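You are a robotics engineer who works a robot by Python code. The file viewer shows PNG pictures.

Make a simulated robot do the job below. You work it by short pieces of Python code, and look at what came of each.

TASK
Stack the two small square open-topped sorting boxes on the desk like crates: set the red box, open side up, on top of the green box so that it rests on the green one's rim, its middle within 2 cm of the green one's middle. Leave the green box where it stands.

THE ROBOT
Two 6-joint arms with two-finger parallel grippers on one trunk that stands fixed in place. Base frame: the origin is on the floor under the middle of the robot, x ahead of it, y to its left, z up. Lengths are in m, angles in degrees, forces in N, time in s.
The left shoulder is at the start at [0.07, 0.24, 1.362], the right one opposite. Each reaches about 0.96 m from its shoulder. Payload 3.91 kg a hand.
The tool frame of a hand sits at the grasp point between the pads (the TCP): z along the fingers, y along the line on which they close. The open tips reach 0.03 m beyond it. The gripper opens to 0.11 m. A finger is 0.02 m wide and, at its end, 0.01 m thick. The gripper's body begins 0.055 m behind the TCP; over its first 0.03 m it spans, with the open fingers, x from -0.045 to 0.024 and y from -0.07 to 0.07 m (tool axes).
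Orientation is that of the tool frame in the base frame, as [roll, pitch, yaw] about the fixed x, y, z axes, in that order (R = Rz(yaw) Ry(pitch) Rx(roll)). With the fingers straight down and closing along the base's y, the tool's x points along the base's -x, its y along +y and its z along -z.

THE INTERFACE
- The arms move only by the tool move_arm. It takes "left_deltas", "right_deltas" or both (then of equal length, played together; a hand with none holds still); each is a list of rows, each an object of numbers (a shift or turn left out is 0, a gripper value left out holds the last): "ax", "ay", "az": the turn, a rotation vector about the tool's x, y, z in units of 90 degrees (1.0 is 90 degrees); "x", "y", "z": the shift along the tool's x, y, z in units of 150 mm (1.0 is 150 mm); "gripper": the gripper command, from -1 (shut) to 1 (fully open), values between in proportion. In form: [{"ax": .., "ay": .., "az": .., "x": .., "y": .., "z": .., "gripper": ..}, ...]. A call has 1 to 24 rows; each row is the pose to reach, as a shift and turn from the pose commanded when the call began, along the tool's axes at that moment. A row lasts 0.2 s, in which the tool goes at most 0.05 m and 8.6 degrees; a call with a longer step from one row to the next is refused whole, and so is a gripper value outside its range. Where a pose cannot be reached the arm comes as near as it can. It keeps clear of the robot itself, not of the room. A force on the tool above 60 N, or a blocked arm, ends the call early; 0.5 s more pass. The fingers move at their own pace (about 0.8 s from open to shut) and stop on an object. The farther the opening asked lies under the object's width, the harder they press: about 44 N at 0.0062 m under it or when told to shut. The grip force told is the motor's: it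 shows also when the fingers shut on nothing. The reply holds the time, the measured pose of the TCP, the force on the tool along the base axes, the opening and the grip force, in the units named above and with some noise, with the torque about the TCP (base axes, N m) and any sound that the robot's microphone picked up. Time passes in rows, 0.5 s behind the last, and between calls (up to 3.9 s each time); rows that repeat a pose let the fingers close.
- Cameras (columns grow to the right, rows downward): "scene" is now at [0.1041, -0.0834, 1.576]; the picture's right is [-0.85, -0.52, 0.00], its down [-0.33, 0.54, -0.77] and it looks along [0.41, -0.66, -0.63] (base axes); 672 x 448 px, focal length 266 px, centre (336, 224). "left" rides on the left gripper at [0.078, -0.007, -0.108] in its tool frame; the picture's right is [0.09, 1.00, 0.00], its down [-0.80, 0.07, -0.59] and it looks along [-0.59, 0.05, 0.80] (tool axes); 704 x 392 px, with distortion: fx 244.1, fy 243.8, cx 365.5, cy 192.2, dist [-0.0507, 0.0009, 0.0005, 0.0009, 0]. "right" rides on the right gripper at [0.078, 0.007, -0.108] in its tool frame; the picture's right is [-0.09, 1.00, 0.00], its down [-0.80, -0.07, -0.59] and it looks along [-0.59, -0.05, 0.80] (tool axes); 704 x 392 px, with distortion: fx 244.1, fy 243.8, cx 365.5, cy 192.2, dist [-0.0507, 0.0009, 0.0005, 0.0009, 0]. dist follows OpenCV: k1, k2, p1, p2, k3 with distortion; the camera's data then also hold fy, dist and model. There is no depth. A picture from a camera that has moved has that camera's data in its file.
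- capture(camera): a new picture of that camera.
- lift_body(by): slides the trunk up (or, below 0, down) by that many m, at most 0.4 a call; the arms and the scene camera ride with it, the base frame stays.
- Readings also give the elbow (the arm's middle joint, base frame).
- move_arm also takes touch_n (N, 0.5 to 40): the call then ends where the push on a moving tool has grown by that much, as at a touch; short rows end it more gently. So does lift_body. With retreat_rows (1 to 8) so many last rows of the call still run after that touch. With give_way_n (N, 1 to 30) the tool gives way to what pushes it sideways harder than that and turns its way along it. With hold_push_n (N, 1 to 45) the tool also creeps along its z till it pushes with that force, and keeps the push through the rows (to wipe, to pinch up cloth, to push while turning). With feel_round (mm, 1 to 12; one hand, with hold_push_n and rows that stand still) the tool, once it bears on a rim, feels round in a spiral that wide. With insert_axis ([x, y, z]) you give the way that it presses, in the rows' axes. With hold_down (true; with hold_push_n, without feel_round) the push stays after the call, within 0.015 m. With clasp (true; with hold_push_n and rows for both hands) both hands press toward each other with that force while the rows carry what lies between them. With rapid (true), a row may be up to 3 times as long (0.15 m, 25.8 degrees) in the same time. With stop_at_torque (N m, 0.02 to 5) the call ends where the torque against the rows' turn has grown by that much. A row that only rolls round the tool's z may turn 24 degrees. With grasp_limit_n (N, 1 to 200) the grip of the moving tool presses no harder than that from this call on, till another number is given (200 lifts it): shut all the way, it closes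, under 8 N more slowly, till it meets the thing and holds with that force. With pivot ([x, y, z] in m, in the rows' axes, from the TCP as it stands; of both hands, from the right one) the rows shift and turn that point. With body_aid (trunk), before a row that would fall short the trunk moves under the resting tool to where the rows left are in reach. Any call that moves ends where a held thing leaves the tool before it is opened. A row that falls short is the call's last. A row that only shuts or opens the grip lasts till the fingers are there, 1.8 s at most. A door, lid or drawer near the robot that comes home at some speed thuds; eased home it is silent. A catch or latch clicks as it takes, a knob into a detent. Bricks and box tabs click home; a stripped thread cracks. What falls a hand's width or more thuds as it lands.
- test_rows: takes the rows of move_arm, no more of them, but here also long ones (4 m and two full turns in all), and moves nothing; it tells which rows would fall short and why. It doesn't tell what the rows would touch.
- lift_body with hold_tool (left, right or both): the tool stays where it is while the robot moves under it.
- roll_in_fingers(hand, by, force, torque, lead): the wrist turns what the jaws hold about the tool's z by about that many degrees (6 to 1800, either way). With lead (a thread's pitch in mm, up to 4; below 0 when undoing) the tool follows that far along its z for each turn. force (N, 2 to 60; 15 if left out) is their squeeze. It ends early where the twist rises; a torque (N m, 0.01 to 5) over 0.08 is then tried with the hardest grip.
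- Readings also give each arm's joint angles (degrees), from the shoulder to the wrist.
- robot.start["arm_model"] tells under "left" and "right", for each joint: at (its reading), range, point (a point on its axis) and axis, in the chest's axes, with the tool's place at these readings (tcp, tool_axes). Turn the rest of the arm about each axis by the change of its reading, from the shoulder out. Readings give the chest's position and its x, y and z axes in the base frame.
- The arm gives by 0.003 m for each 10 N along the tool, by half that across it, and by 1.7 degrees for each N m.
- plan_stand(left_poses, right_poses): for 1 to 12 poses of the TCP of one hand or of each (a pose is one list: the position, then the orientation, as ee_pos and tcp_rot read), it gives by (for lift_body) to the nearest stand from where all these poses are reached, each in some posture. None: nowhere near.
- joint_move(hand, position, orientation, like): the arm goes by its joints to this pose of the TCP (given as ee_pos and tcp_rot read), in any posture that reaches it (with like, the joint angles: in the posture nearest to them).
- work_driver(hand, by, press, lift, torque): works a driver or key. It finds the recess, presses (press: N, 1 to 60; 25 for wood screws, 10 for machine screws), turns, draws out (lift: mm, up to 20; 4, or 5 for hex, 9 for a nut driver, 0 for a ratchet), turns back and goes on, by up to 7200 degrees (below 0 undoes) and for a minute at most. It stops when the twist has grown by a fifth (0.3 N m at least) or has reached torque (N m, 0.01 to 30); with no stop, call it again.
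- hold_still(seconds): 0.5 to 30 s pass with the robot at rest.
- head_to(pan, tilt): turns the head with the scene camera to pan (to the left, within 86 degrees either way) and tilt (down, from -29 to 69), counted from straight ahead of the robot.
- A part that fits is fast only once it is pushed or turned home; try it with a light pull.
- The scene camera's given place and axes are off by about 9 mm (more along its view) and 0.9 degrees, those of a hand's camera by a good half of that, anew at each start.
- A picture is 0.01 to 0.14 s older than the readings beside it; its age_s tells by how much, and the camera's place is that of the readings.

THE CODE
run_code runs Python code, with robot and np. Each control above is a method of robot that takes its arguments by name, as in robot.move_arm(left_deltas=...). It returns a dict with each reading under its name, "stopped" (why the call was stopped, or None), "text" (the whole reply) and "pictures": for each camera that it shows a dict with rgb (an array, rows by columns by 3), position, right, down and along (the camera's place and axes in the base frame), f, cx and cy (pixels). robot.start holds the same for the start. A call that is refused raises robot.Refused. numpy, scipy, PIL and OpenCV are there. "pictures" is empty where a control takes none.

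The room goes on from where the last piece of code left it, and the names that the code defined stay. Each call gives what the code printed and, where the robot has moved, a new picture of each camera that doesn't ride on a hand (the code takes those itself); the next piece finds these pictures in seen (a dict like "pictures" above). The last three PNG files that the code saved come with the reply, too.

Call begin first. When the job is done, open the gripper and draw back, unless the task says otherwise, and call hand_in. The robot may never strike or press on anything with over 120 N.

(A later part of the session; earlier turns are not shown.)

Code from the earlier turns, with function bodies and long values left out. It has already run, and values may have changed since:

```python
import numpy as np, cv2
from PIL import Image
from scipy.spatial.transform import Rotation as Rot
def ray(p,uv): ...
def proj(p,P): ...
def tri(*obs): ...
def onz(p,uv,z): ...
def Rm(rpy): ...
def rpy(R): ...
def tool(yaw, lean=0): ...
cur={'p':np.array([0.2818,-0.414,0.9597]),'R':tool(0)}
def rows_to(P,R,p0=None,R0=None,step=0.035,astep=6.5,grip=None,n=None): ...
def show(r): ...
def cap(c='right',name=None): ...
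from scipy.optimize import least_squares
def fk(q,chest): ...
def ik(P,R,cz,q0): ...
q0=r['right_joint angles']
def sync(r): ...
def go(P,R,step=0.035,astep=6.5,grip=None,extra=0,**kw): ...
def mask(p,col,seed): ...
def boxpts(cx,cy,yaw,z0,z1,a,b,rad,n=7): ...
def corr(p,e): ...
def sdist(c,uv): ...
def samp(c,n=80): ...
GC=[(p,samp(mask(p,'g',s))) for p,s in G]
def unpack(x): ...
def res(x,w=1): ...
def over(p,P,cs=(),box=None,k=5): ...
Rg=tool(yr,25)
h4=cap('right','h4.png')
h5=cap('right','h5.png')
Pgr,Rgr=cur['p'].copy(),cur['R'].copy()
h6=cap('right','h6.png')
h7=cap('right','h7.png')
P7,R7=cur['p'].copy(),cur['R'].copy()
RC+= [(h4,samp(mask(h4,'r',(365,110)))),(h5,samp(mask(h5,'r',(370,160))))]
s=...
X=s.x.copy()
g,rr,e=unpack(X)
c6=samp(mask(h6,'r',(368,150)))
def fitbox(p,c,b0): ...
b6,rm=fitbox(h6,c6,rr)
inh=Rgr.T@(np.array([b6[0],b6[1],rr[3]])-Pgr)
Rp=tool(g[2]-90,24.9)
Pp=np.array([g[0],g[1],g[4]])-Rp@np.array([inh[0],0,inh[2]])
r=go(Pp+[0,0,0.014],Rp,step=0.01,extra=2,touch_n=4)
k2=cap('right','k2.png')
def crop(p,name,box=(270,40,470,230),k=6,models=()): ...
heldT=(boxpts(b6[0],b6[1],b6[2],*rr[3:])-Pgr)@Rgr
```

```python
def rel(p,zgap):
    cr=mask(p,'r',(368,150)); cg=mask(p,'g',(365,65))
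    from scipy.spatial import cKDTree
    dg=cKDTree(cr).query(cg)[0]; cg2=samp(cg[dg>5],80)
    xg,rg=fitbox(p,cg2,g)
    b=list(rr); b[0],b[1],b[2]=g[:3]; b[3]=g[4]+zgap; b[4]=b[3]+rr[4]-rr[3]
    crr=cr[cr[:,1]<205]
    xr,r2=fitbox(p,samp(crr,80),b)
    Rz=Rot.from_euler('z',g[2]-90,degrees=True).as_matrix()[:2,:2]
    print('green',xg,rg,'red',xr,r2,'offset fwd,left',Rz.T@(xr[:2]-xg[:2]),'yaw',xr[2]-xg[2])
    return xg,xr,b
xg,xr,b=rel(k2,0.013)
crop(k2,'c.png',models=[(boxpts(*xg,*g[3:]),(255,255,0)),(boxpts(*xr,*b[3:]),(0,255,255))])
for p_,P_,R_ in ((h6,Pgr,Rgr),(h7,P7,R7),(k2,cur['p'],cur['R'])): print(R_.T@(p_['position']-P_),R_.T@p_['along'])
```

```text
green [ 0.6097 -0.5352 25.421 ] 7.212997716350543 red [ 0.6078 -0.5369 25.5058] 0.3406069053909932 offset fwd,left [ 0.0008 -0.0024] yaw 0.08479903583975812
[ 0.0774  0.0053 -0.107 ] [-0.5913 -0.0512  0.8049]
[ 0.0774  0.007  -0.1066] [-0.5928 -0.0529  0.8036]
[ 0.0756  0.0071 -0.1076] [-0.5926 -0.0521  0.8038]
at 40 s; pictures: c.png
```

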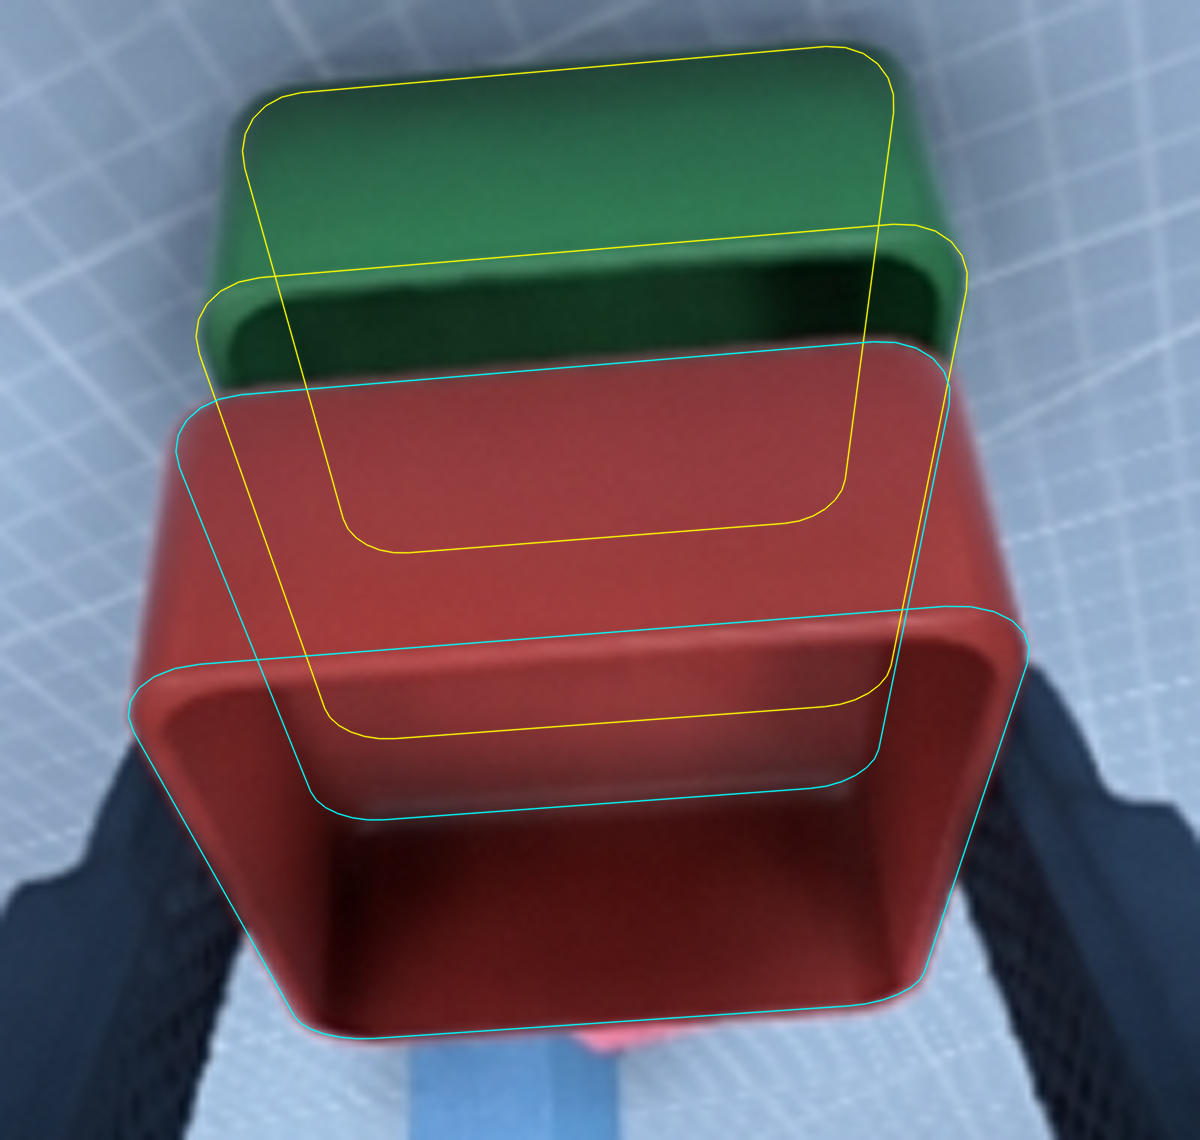

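```python
Rz=Rot.from_euler('z',g[2]-90,degrees=True).as_matrix()
r=go(cur['p']+Rz@[-0.001,0.0024,-0.009],cur['R'],step=0.004,extra=2,touch_n=3); k3=cap('right','k3.png')
xg,xr,b=rel(k3,0.004)
crop(k3,'c.png')
```

```text
stop None p [ 0.6075 -0.5268  0.8312] rot [179.8, 24.9, 115.5] F [-0.3, -0.4, -0.9] M [-0.03, -0.02, 0.0] w 0.0746 g 12.0 
  q [20.7, 27.2, 0.0, 83.9, 4.5, -92.3, 58.3] elb [0.2175, -0.4302, 0.9256] chest [0.0048, -0.0011, 1.2615]
green [ 0.6084 -0.5335 25.1188] 0.36906010207963585 red [ 0.6084 -0.5324 25.3883] 0.7378481892374085 offset fwd,left [-0.0009  0.0005] yaw 0.2695384584654832
at 41 s; pictures: scene, k3.png, c.png
```

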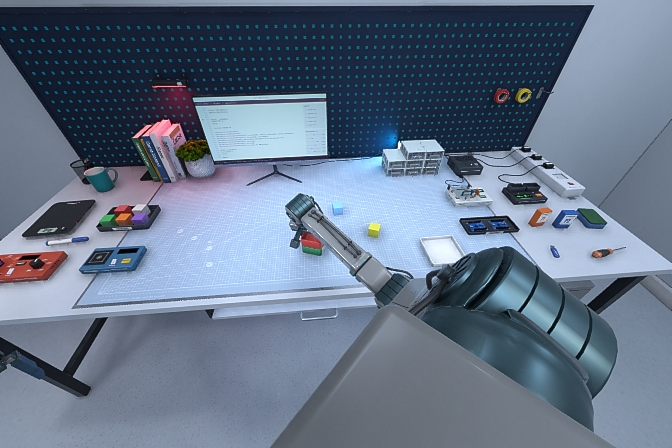

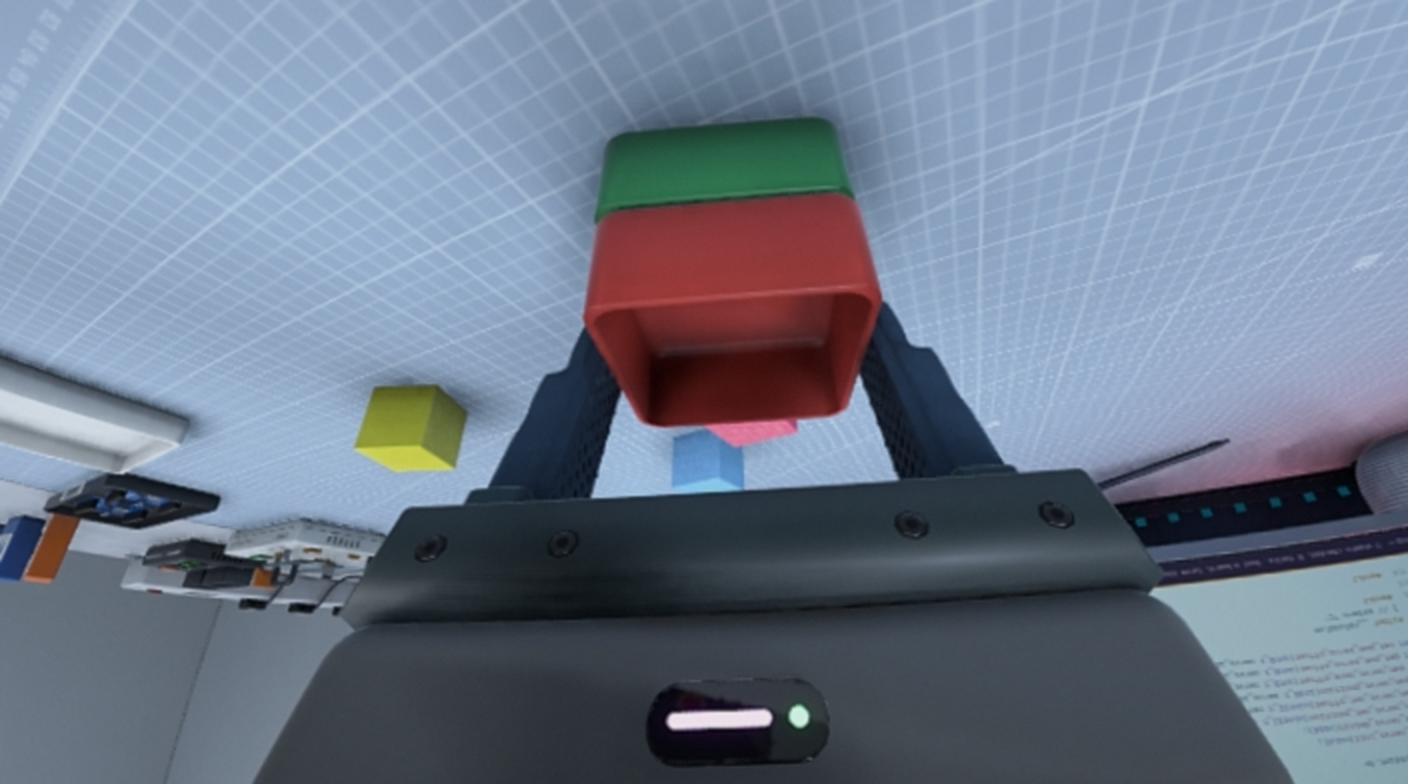

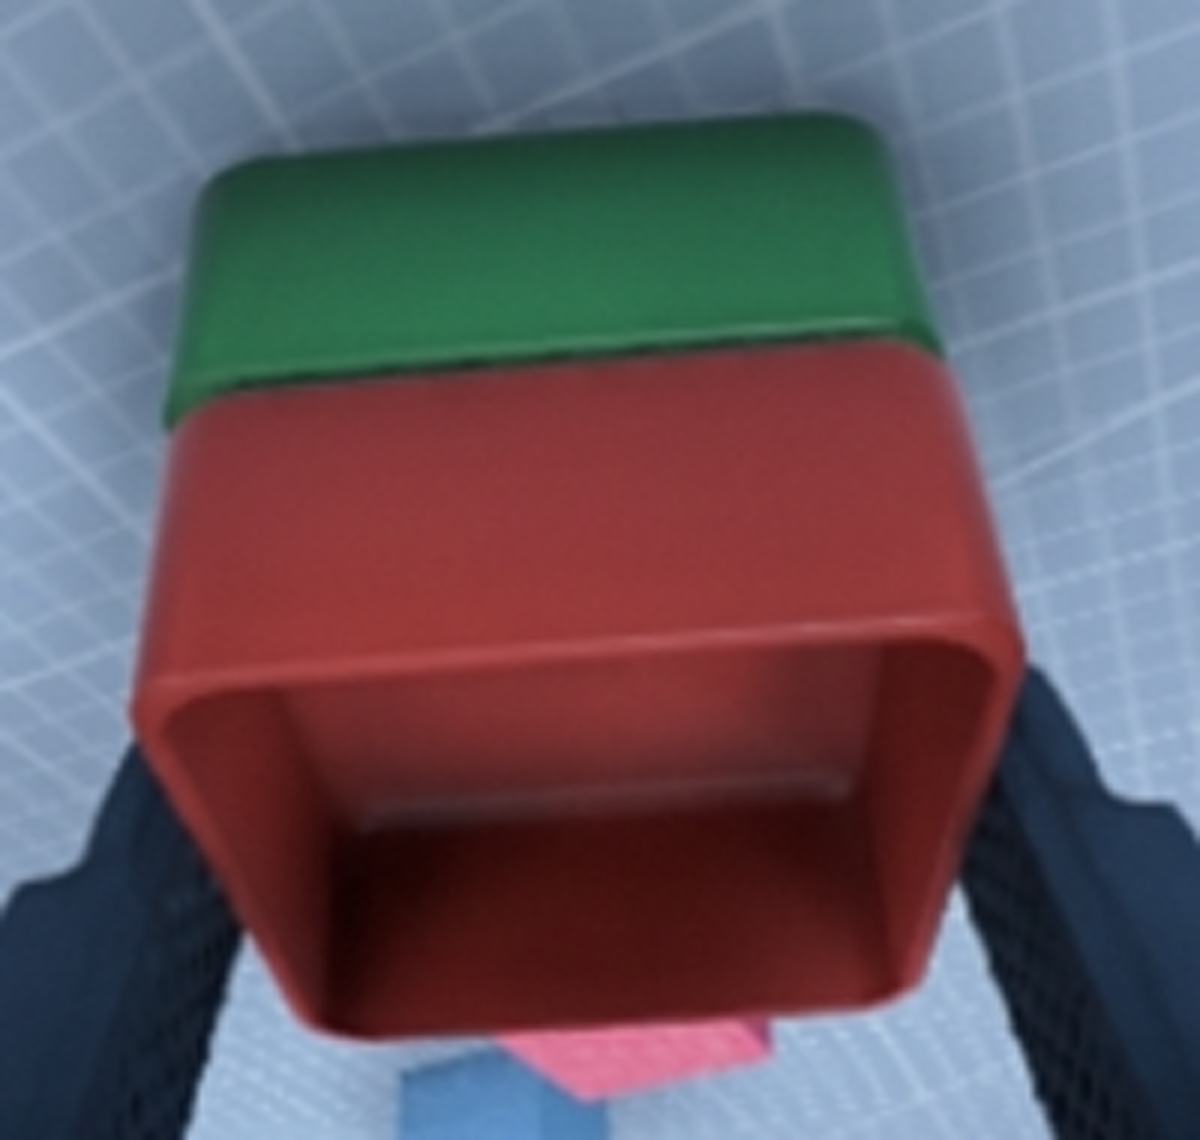

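```python
r=go(cur['p']+Rz@[0.0003,-0.0003,-0.009],cur['R'],step=0.0007,extra=1,touch_n=2.5)
r=robot.hold_still(seconds=0.6); sync(r); show(r)
k4=cap('right'); crop(k4,'c.png'); rel(k4,0.0)
```

```text
time: 43.1
left_ee_pos: [0.7239, 0.2387, 0.8912]
left_tcp_rot: [179.9, -0.1, -179.9]
left_ft_force: [0.5, -0.3, -0.1]
left_moment: [-0.02, 0.0, 0.02]
left_width: 0.1099
left_grip_force: 0.1
left_joint angles: [45.0, 0.0, 0.0, 64.0, -0.1, -108.9, 0.0]
left_elbow: [0.3738, 0.2396, 0.9858]
right_ee_pos: [0.607, -0.5267, 0.8297]
right_tcp_rot: [179.9, 25.0, 115.5]
right_ft_force: [-0.6, -1.0, -0.8]
right_moment: [-0.04, 0.02, -0.02]
right_width: 0.0746
right_grip_force: 12.3
right_joint angles: [20.6, 27.2, 0.0, 84.1, 4.6, -92.4, 58.3]
right_elbow: [0.2172, -0.4316, 0.9295]
right joints allow a turn about the tool's z of: [110.0, -230.0]
trunk travel left (down, up): [-0.757, 0.183]
chest position: [0.0047, -0.001, 1.2615]
chest axes: [[1.0, -0.0001, -0.0034], [0.0001, 1.0, 0.0009], [0.0034, -0.0009, 1.0]]
head pan, tilt: [-50.0, 42.0]
stopped in row 6 (right hand): the force on the tool changed by as much as was asked; the commanded pose now lies on the row's line, as far along as the tool got
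stop stopped in row 6 (right hand): the force on the tool changed by as much as was asked; the commanded pose now lies on the row's line, as far along as the tool got p [ 0.607  -0.5267  0.8297] rot [179.9, 25.0, 115.5] F [-0.6, -1.0, -0.8] M [-0.04, 0.02, -0.02] w 0.0746 g 12.3 
  q [20.6, 27.2, 0.0, 84.1, 4.6, -92.4, 58.3] elb [0.2172, -0.4316, 0.9295] chest [0.0047, -0.001, 1.2615]
stop None p [ 0.6066 -0.5271  0.8298] rot [179.8, 25.0, 115.5] F [0.0, -0.9, -0.9] M [0.01, 0.03, -0.02] w 0.0746 g 12.7 
  q [20.5, 27.3, 0.0, 84.2, 4.7, -92.3, 58.3] elb [0.2189, -0.4317, 0.9319] chest [0.0048, -0.0011, 1.2615]
green [ 0.6074 -0.534  25.0861] 0.4162995990366738 red [ 0.6077 -0.5355 25.5194] 1.033835038776116 offset fwd,left [ 0.0015 -0.0005] yaw 0.4333446866517292
at 44 s; pictures: scene, c.png
```

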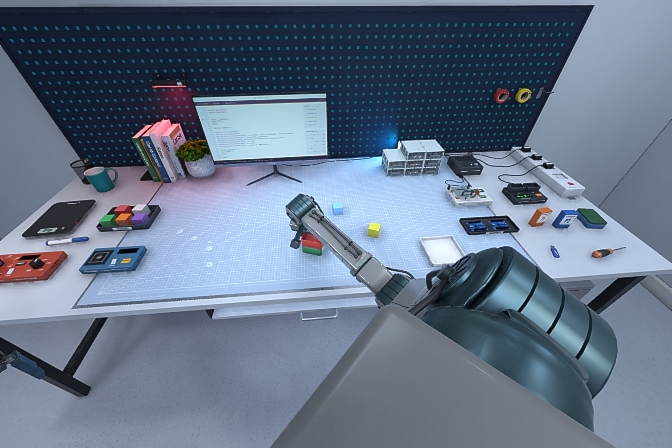

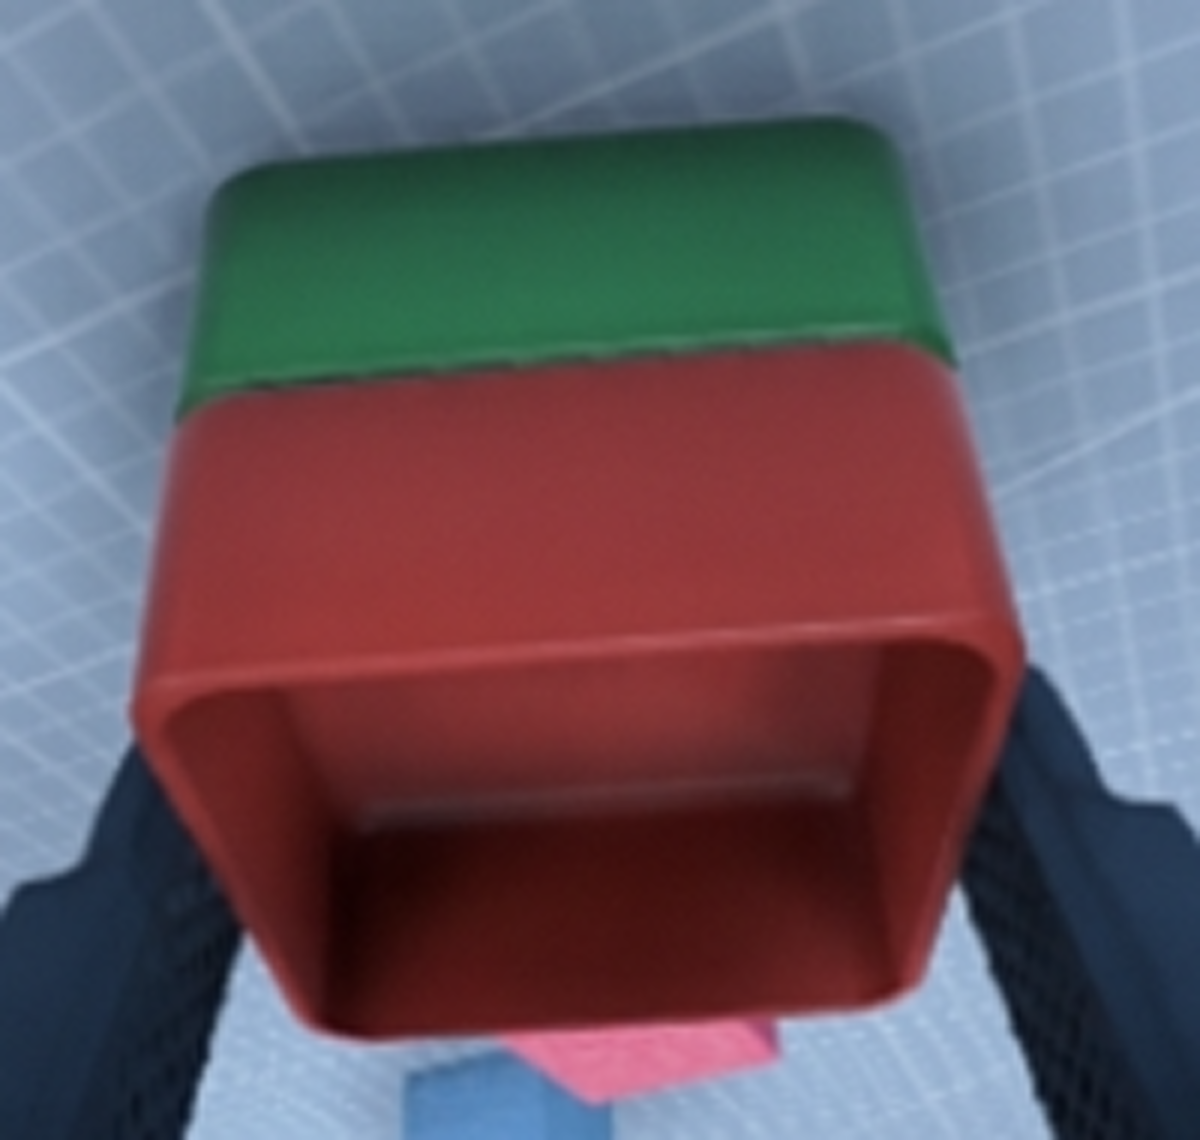

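```python
r=go(cur['p']+Rz@[-0.0007,0.0002,-0.0015],cur['R'],step=0.0005,extra=3)
k5=cap('right'); crop(k5,'c.png'); rel(k5,0.0)
```

```text
stop None p [ 0.6075 -0.5264  0.8296] rot [179.9, 25.0, 115.5] F [0.0, -0.4, 3.1] M [0.03, 0.08, -0.03] w 0.0746 g 12.2 
  q [20.7, 27.1, 0.0, 83.9, 4.4, -92.3, 58.2] elb [0.2203, -0.4267, 0.9271] chest [0.0044, -0.0008, 1.2616]
green [ 0.608  -0.5331 25.2555] 0.3968766834186693 red [ 0.6089 -0.534  25.659 ] 1.0234103564432324 offset fwd,left [0.0013 0.0004] yaw 0.403458905683415
at 45 s; pictures: scene, c.png
```

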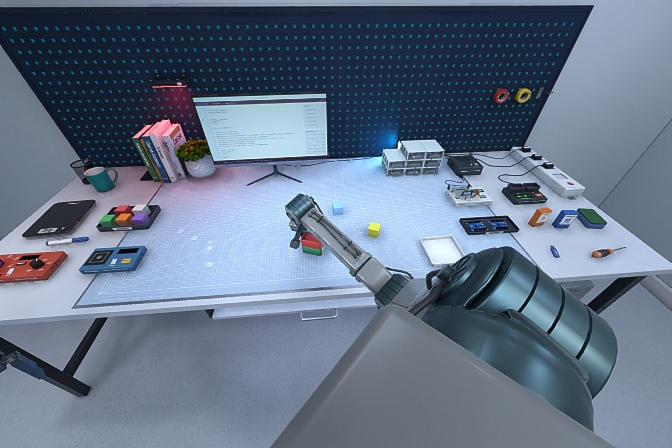

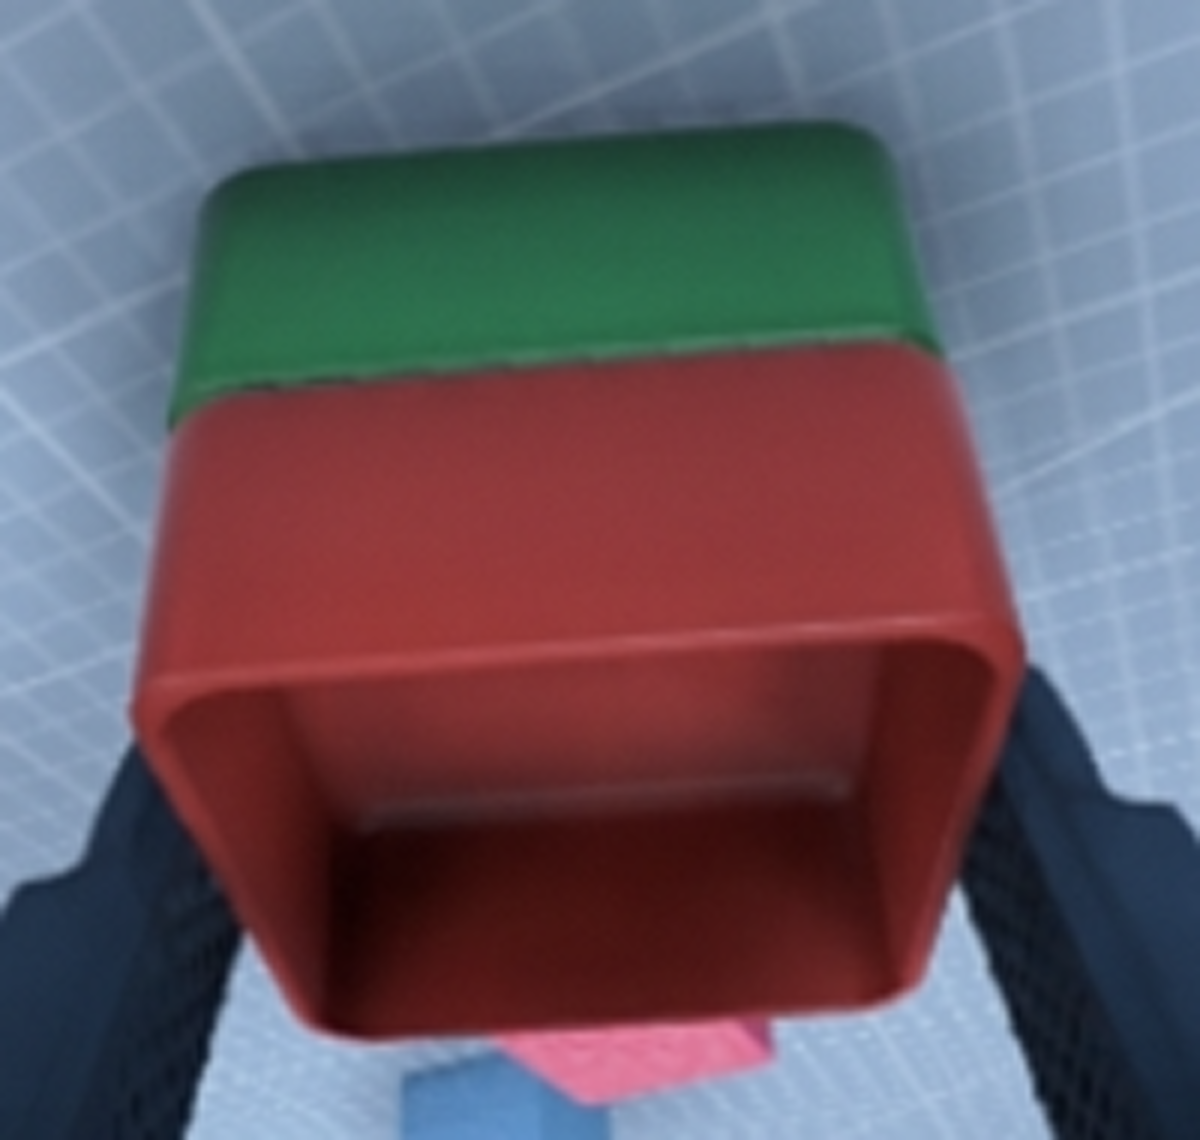

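```python
r=go(cur['p']+[0,0,0.003],cur['R'],step=0.0015,extra=1)
r=go(cur['p']+Rz@[-0.0013,-0.0002,0],cur['R'],step=0.001,extra=1)
r=go(cur['p']+[0,0,-0.0028],cur['R'],step=0.0006,extra=3)
k6=cap('right'); crop(k6,'c.png'); rel(k6,0.0)
```

```text
stop None p [ 0.6082 -0.5262  0.8321] rot [179.8, 25.0, 115.5] F [1.2, 0.5, -0.4] M [0.03, 0.01, 0.0] w 0.0746 g 12.8 
  q [20.7, 27.3, 0.0, 84.2, 4.6, -92.5, 58.3] elb [0.2179, -0.4297, 0.9302] chest [0.0047, -0.001, 1.2615]
stop None p [ 0.607  -0.5267  0.8304] rot [179.8, 25.0, 115.5] F [0.3, -0.2, -0.8] M [-0.03, -0.02, 0.0] w 0.0746 g 12.5 
  q [20.5, 27.2, 0.0, 84.4, 4.5, -92.5, 58.4] elb [0.2174, -0.4272, 0.9254] chest [0.0047, -0.001, 1.2615]
stop None p [ 0.6066 -0.5248  0.8296] rot [179.9, 25.0, 115.5] F [-0.9, -1.5, 3.9] M [-0.01, 0.09, -0.01] w 0.0746 g 12.6 
  q [20.6, 27.0, 0.0, 84.2, 4.3, -92.5, 58.3] elb [0.2177, -0.4252, 0.9261] chest [0.0045, -0.0006, 1.261]
green [ 0.6097 -0.5326 25.2737] 0.3398045110864683 red [ 0.6097 -0.5319 25.613 ] 1.0744858492410514 offset fwd,left [-0.0006  0.0003] yaw 0.33931517643476283
at 49 s; pictures: scene, c.png
```

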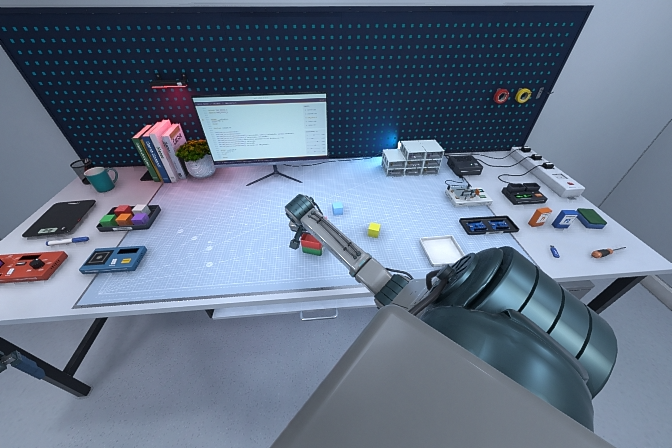

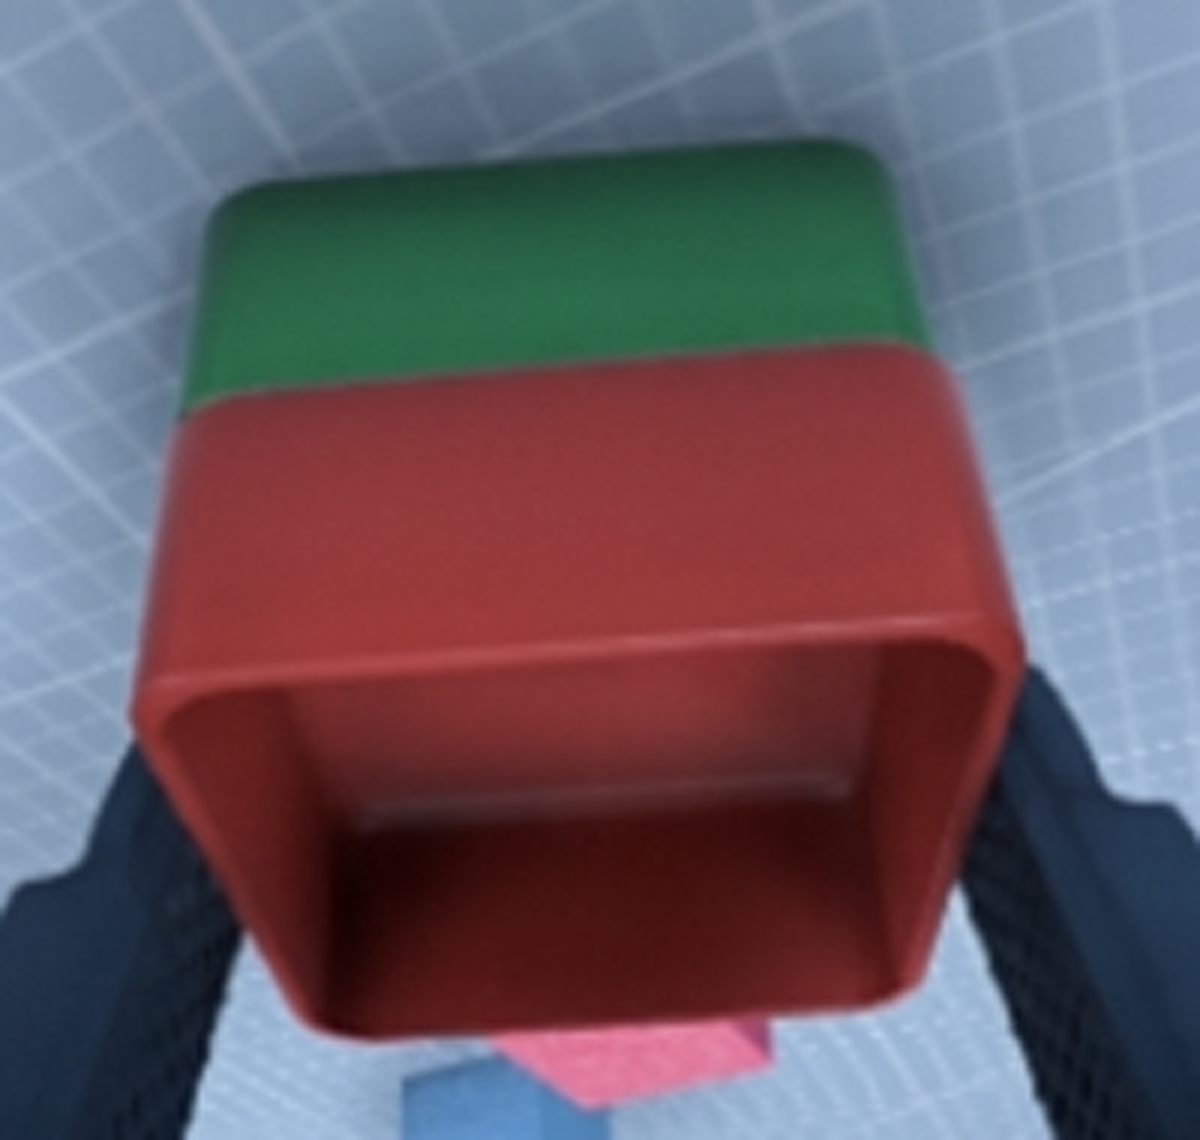

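```python
r=robot.move_arm(right_deltas=[{'gripper':v} for v in (0.45,0.45,0.55,0.7,0.85,1,1,1)]); sync(r); show(r)
k7=cap('right'); crop(k7,'c.png')
if r['right_width']>0.1:
    r=go(cur['p']+Rz@[-0.03,0,0.07],cur['R'],step=0.012,extra=1); k8=cap('right','k8.png')
```

```text
stop None p [ 0.6064 -0.5255  0.8288] rot [180.0, 25.1, 115.5] F [-0.3, -0.8, 0.2] M [0.01, -0.02, -0.02] w 0.1099 g 0.0 
  q [20.5, 26.9, 0.0, 84.0, 4.1, -92.2, 58.3] elb [0.2161, -0.4259, 0.9268] chest [0.0053, -0.0008, 1.2613]
stop None p [ 0.5913 -0.4983  0.9012] rot [179.9, 25.2, 115.5] F [0.8, -0.3, -1.0] M [0.0, -0.01, -0.04] w 0.1099 g 0.1 
  q [21.6, 27.7, 0.0, 95.3, 5.0, -104.4, 58.7] elb [0.2231, -0.4295, 0.9333] chest [0.0051, -0.0006, 1.2613]
at 54 s; pictures: scene, c.png, k8.png
```

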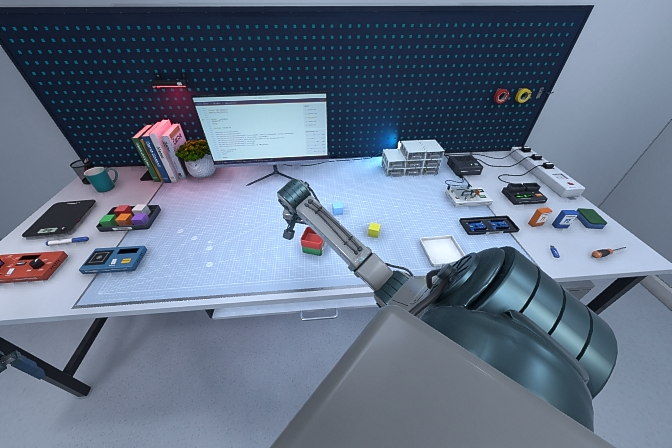

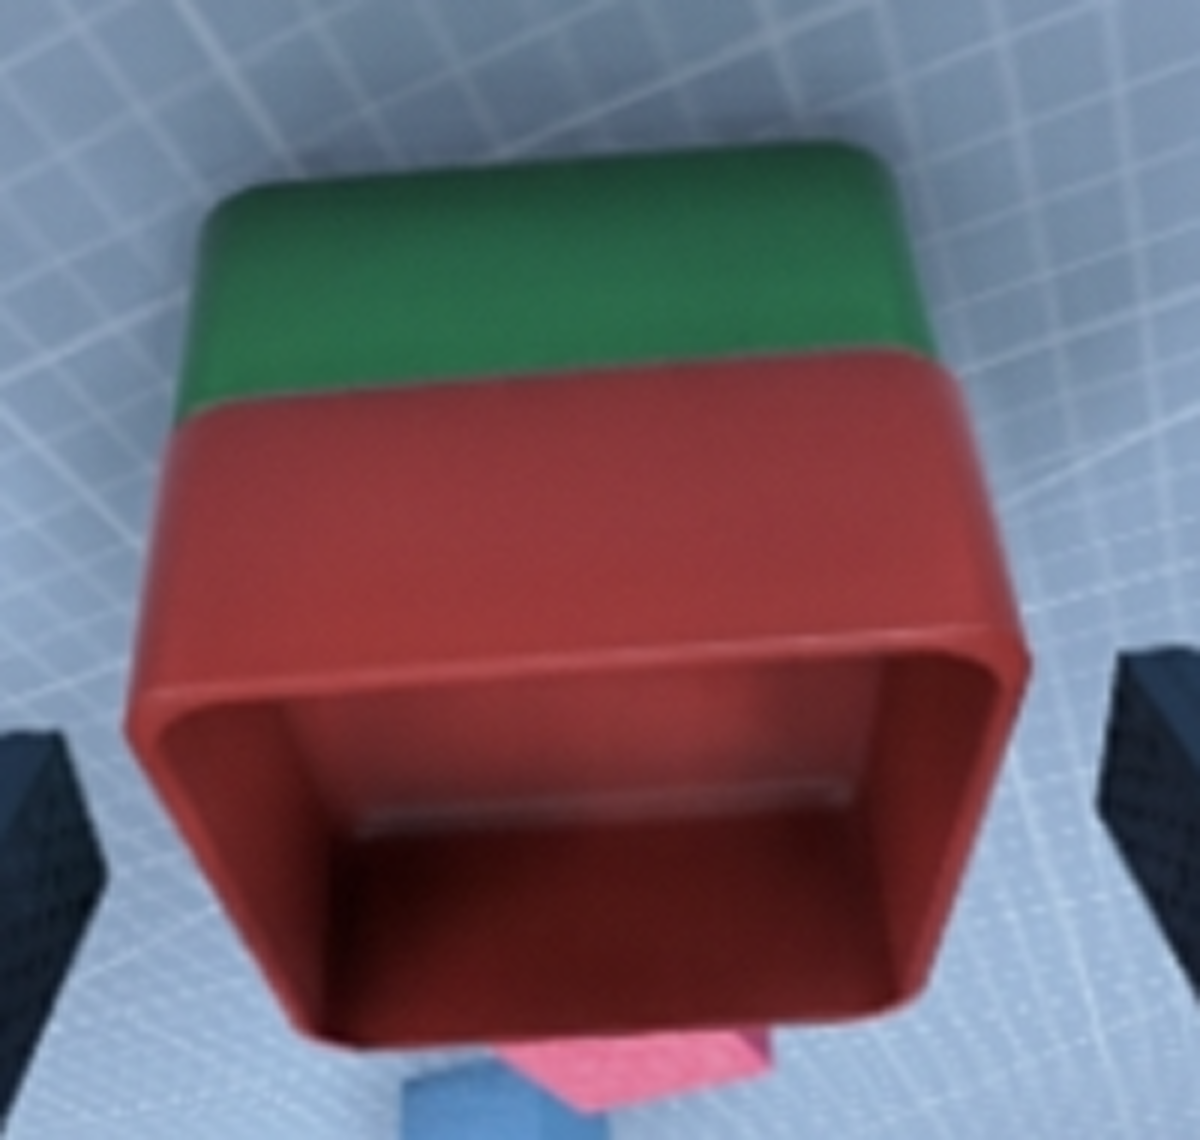

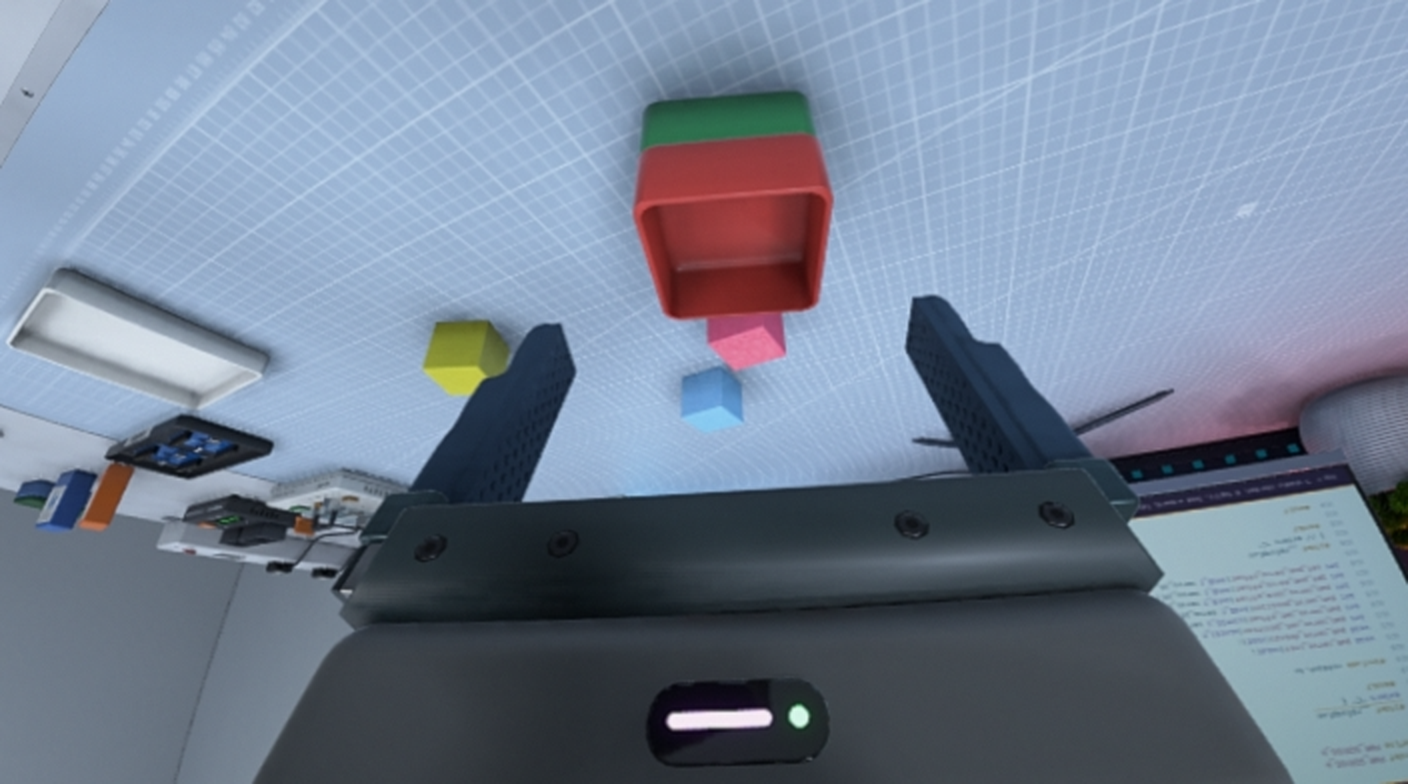

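```python
def fin(p,sr,sg):
    from scipy.spatial import cKDTree
    cr=mask(p,'r',sr); cg=mask(p,'g',sg); cg2=samp(cg[cKDTree(cr).query(cg)[0]>5],60)
    b=list(g); b[3]=g[4]; b[4]=2*g[4]-g[3]
    print('green',fitbox(p,cg2,g),'red',fitbox(p,samp(cr),b),'start green',np.array(g[:3]))
fin(k8,(367,110),(363,58))
r=robot.lift_body(by=0.1); sync(r)
r=go([0.42,-0.45,0.99],tool(-30,15),step=0.025,extra=1)
r=robot.hold_still(seconds=3); print(r['text'])
k9=cap('right','k9.png'); sc=cap('scene')
Image.fromarray(sc['rgb']).crop((260,190,420,310)).resize((1120,840),Image.LANCZOS).save('z.png')
```

```text
green (array([ 0.6087, -0.5343, 25.1398]), np.float64(0.18444821913825757)) red (array([ 0.6085, -0.5335, 25.4951]), np.float64(8.691999053059769)) start green [ 0.6092 -0.5349 25.2995]
stop None p [ 0.422  -0.4488  0.9925] rot [179.6, 15.1, 150.0] F [0.4, 1.0, 0.6] M [0.01, 0.02, -0.01] w 0.1099 g 0.1 
  q [-9.4, 54.4, 0.0, 124.0, 42.0, -91.9, 56.1] elb [0.0506, -0.5723, 1.1229] chest [0.0048, -0.0003, 1.362]
time: 60.9
left_ee_pos: [0.7245, 0.2382, 0.9906]
left_tcp_rot: [179.9, -0.1, -179.9]
left_ft_force: [-1.0, -0.3, 0.0]
left_mean force: [0.16, 0.11, 0.0]
left_moment: [0.0, 0.01, -0.04]
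left_width: 0.1099
left_grip_force: 0.1
left_joint angles: [45.0, 0.0, 0.0, 63.7, -0.1, -108.7, 0.0]
left_elbow: [0.3746, 0.2407, 1.0878]
right_ee_pos: [0.4216, -0.449, 0.9927]
right_tcp_rot: [179.6, 15.2, 150.0]
right_ft_force: [-0.1, 0.0, 0.3]
right_mean force: [0.08, 0.02, 0.01]
right_moment: [-0.01, 0.01, 0.0]
right_width: 0.1099
right_grip_force: 0.1
right_joint angles: [-9.4, 54.4, 0.0, 123.9, 42.0, -91.9, 56.1]
right_elbow: [0.0506, -0.5723, 1.1229]
trunk travel left (down, up): [-0.857, 0.083]
chest position: [0.0041, -0.0004, 1.3602]
chest axes: [[1.0, 0.0, -0.0028], [0.0, 1.0, 0.0012], [0.0028, -0.0012, 1.0]]
head pan, tilt: [-50.0, 42.0]
at 61 s; pictures: scene, k9.png, z.png
```

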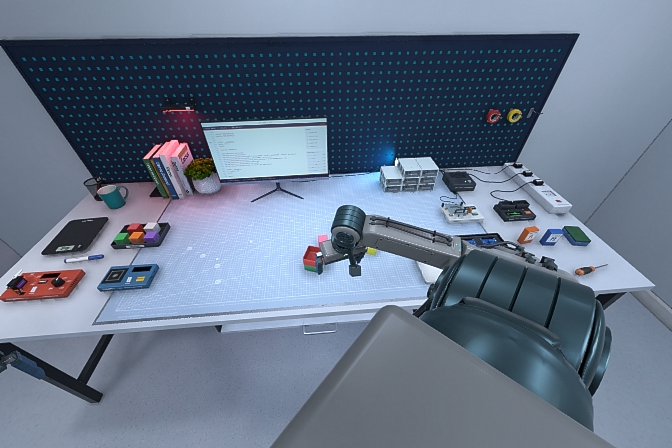

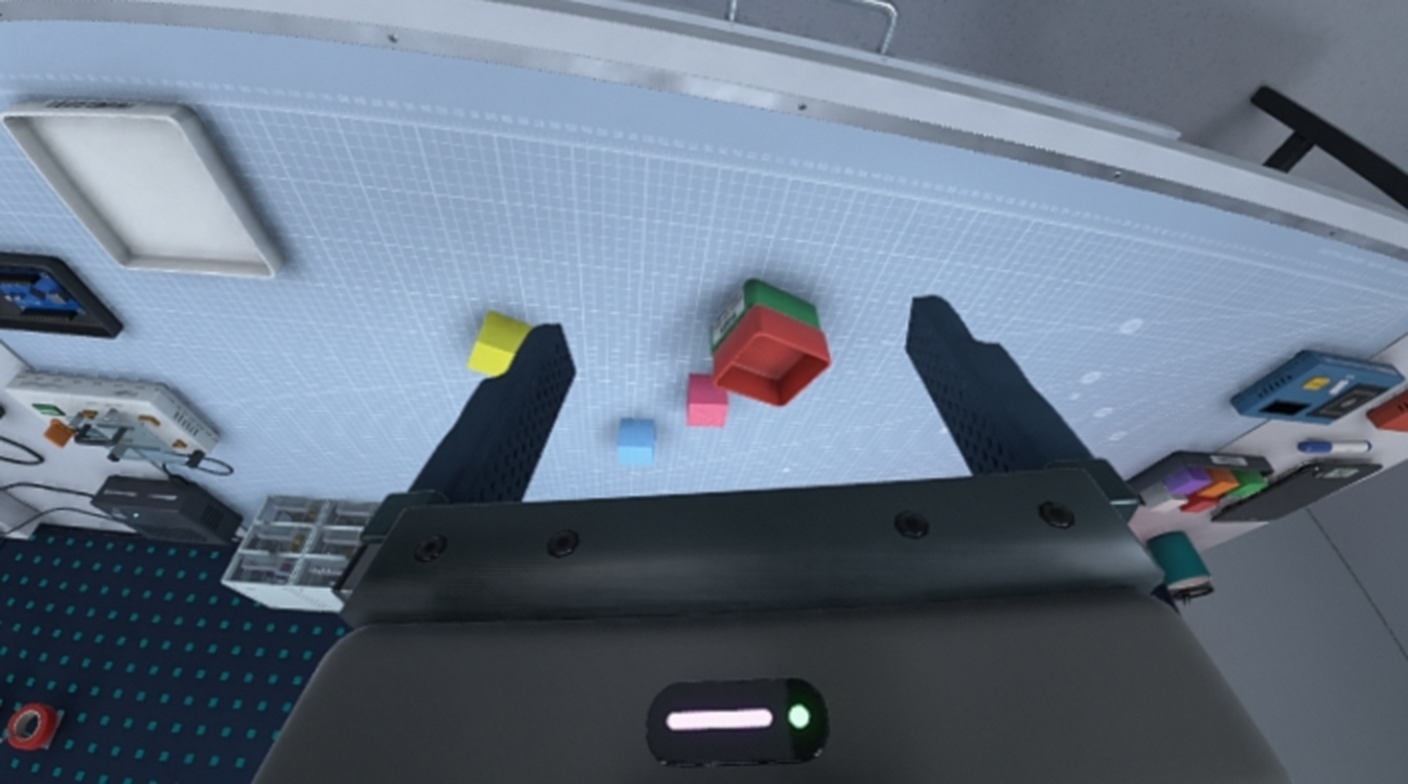

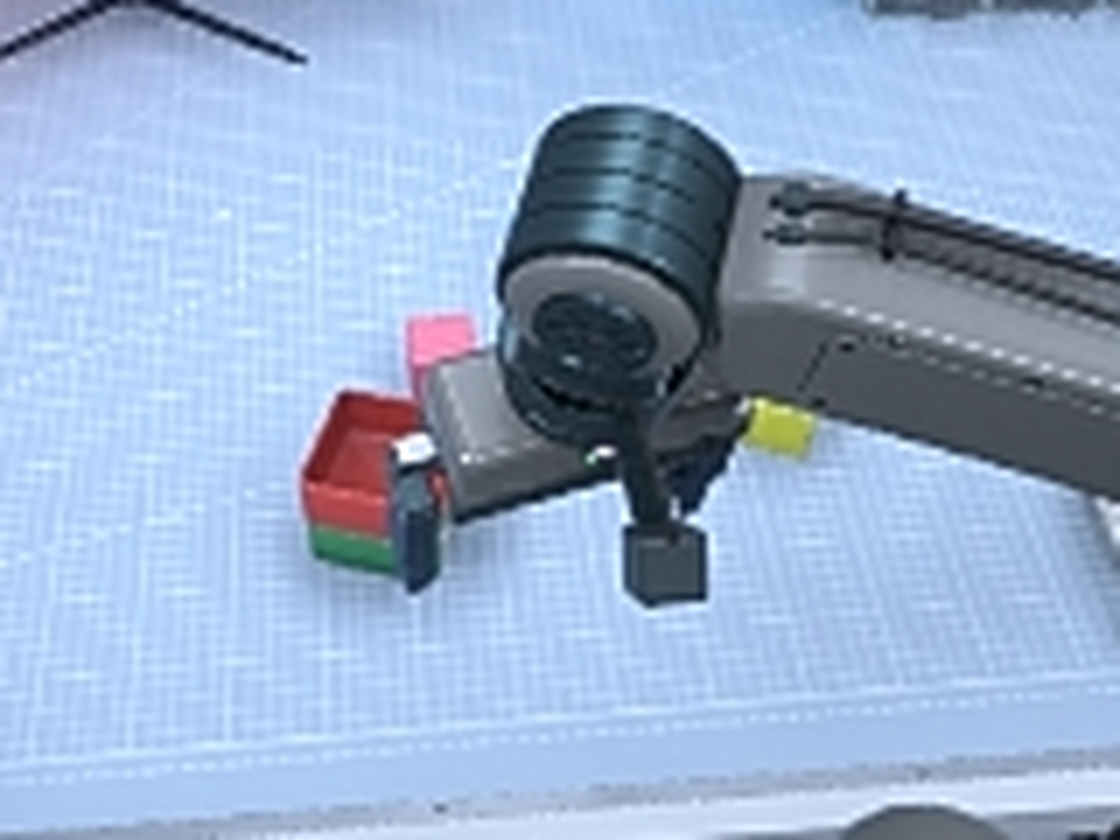

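```python
b=list(g); b[3]=g[4]; b[4]=2*g[4]-g[3]
M=[(boxpts(*g)[:28],(255,255,0)),(boxpts(*b)[28:],(0,255,255))]
crop(k8,'c8.png',box=(300,30,440,170),k=6,models=M); crop(k9,'c9.png',box=(340,125,430,215),k=9,models=M)
```

```text
at 61 s; pictures: c8.png, c9.png
```

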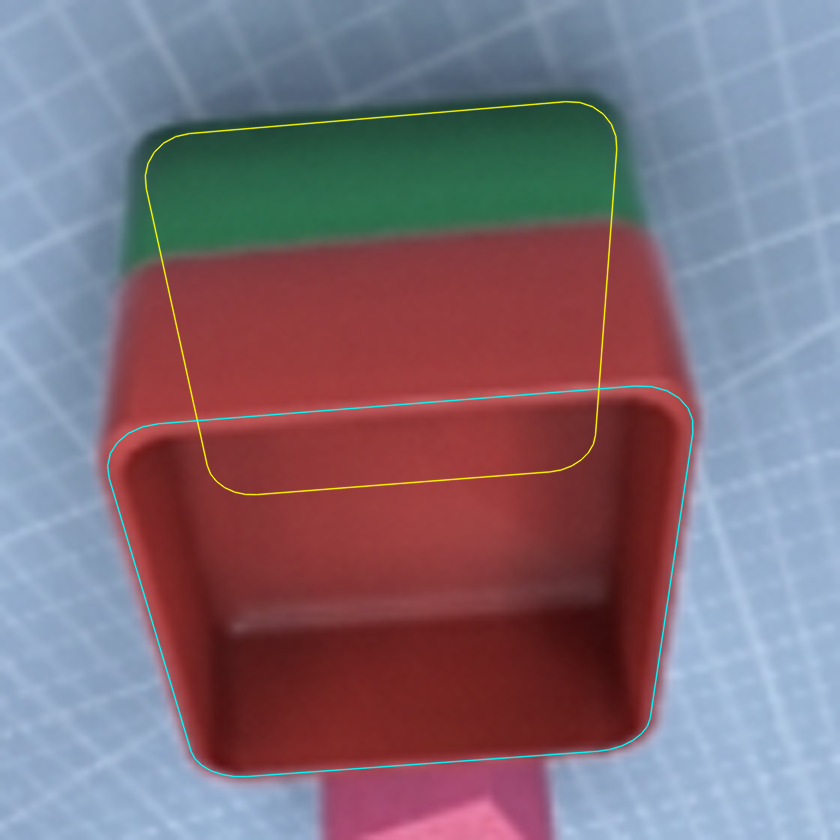

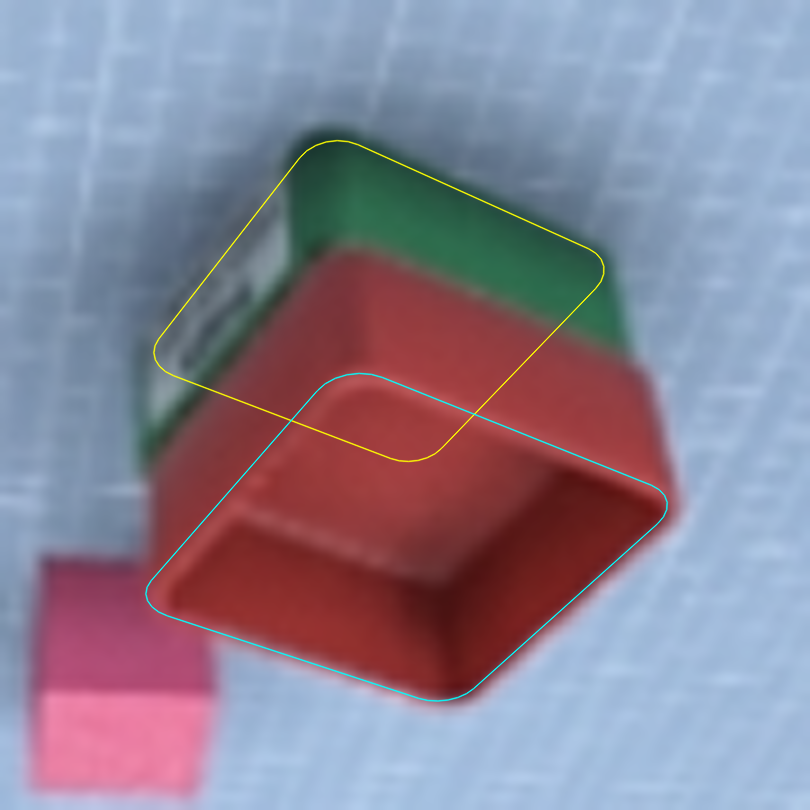

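Request:
hand_in()

```text
Handed in.
```

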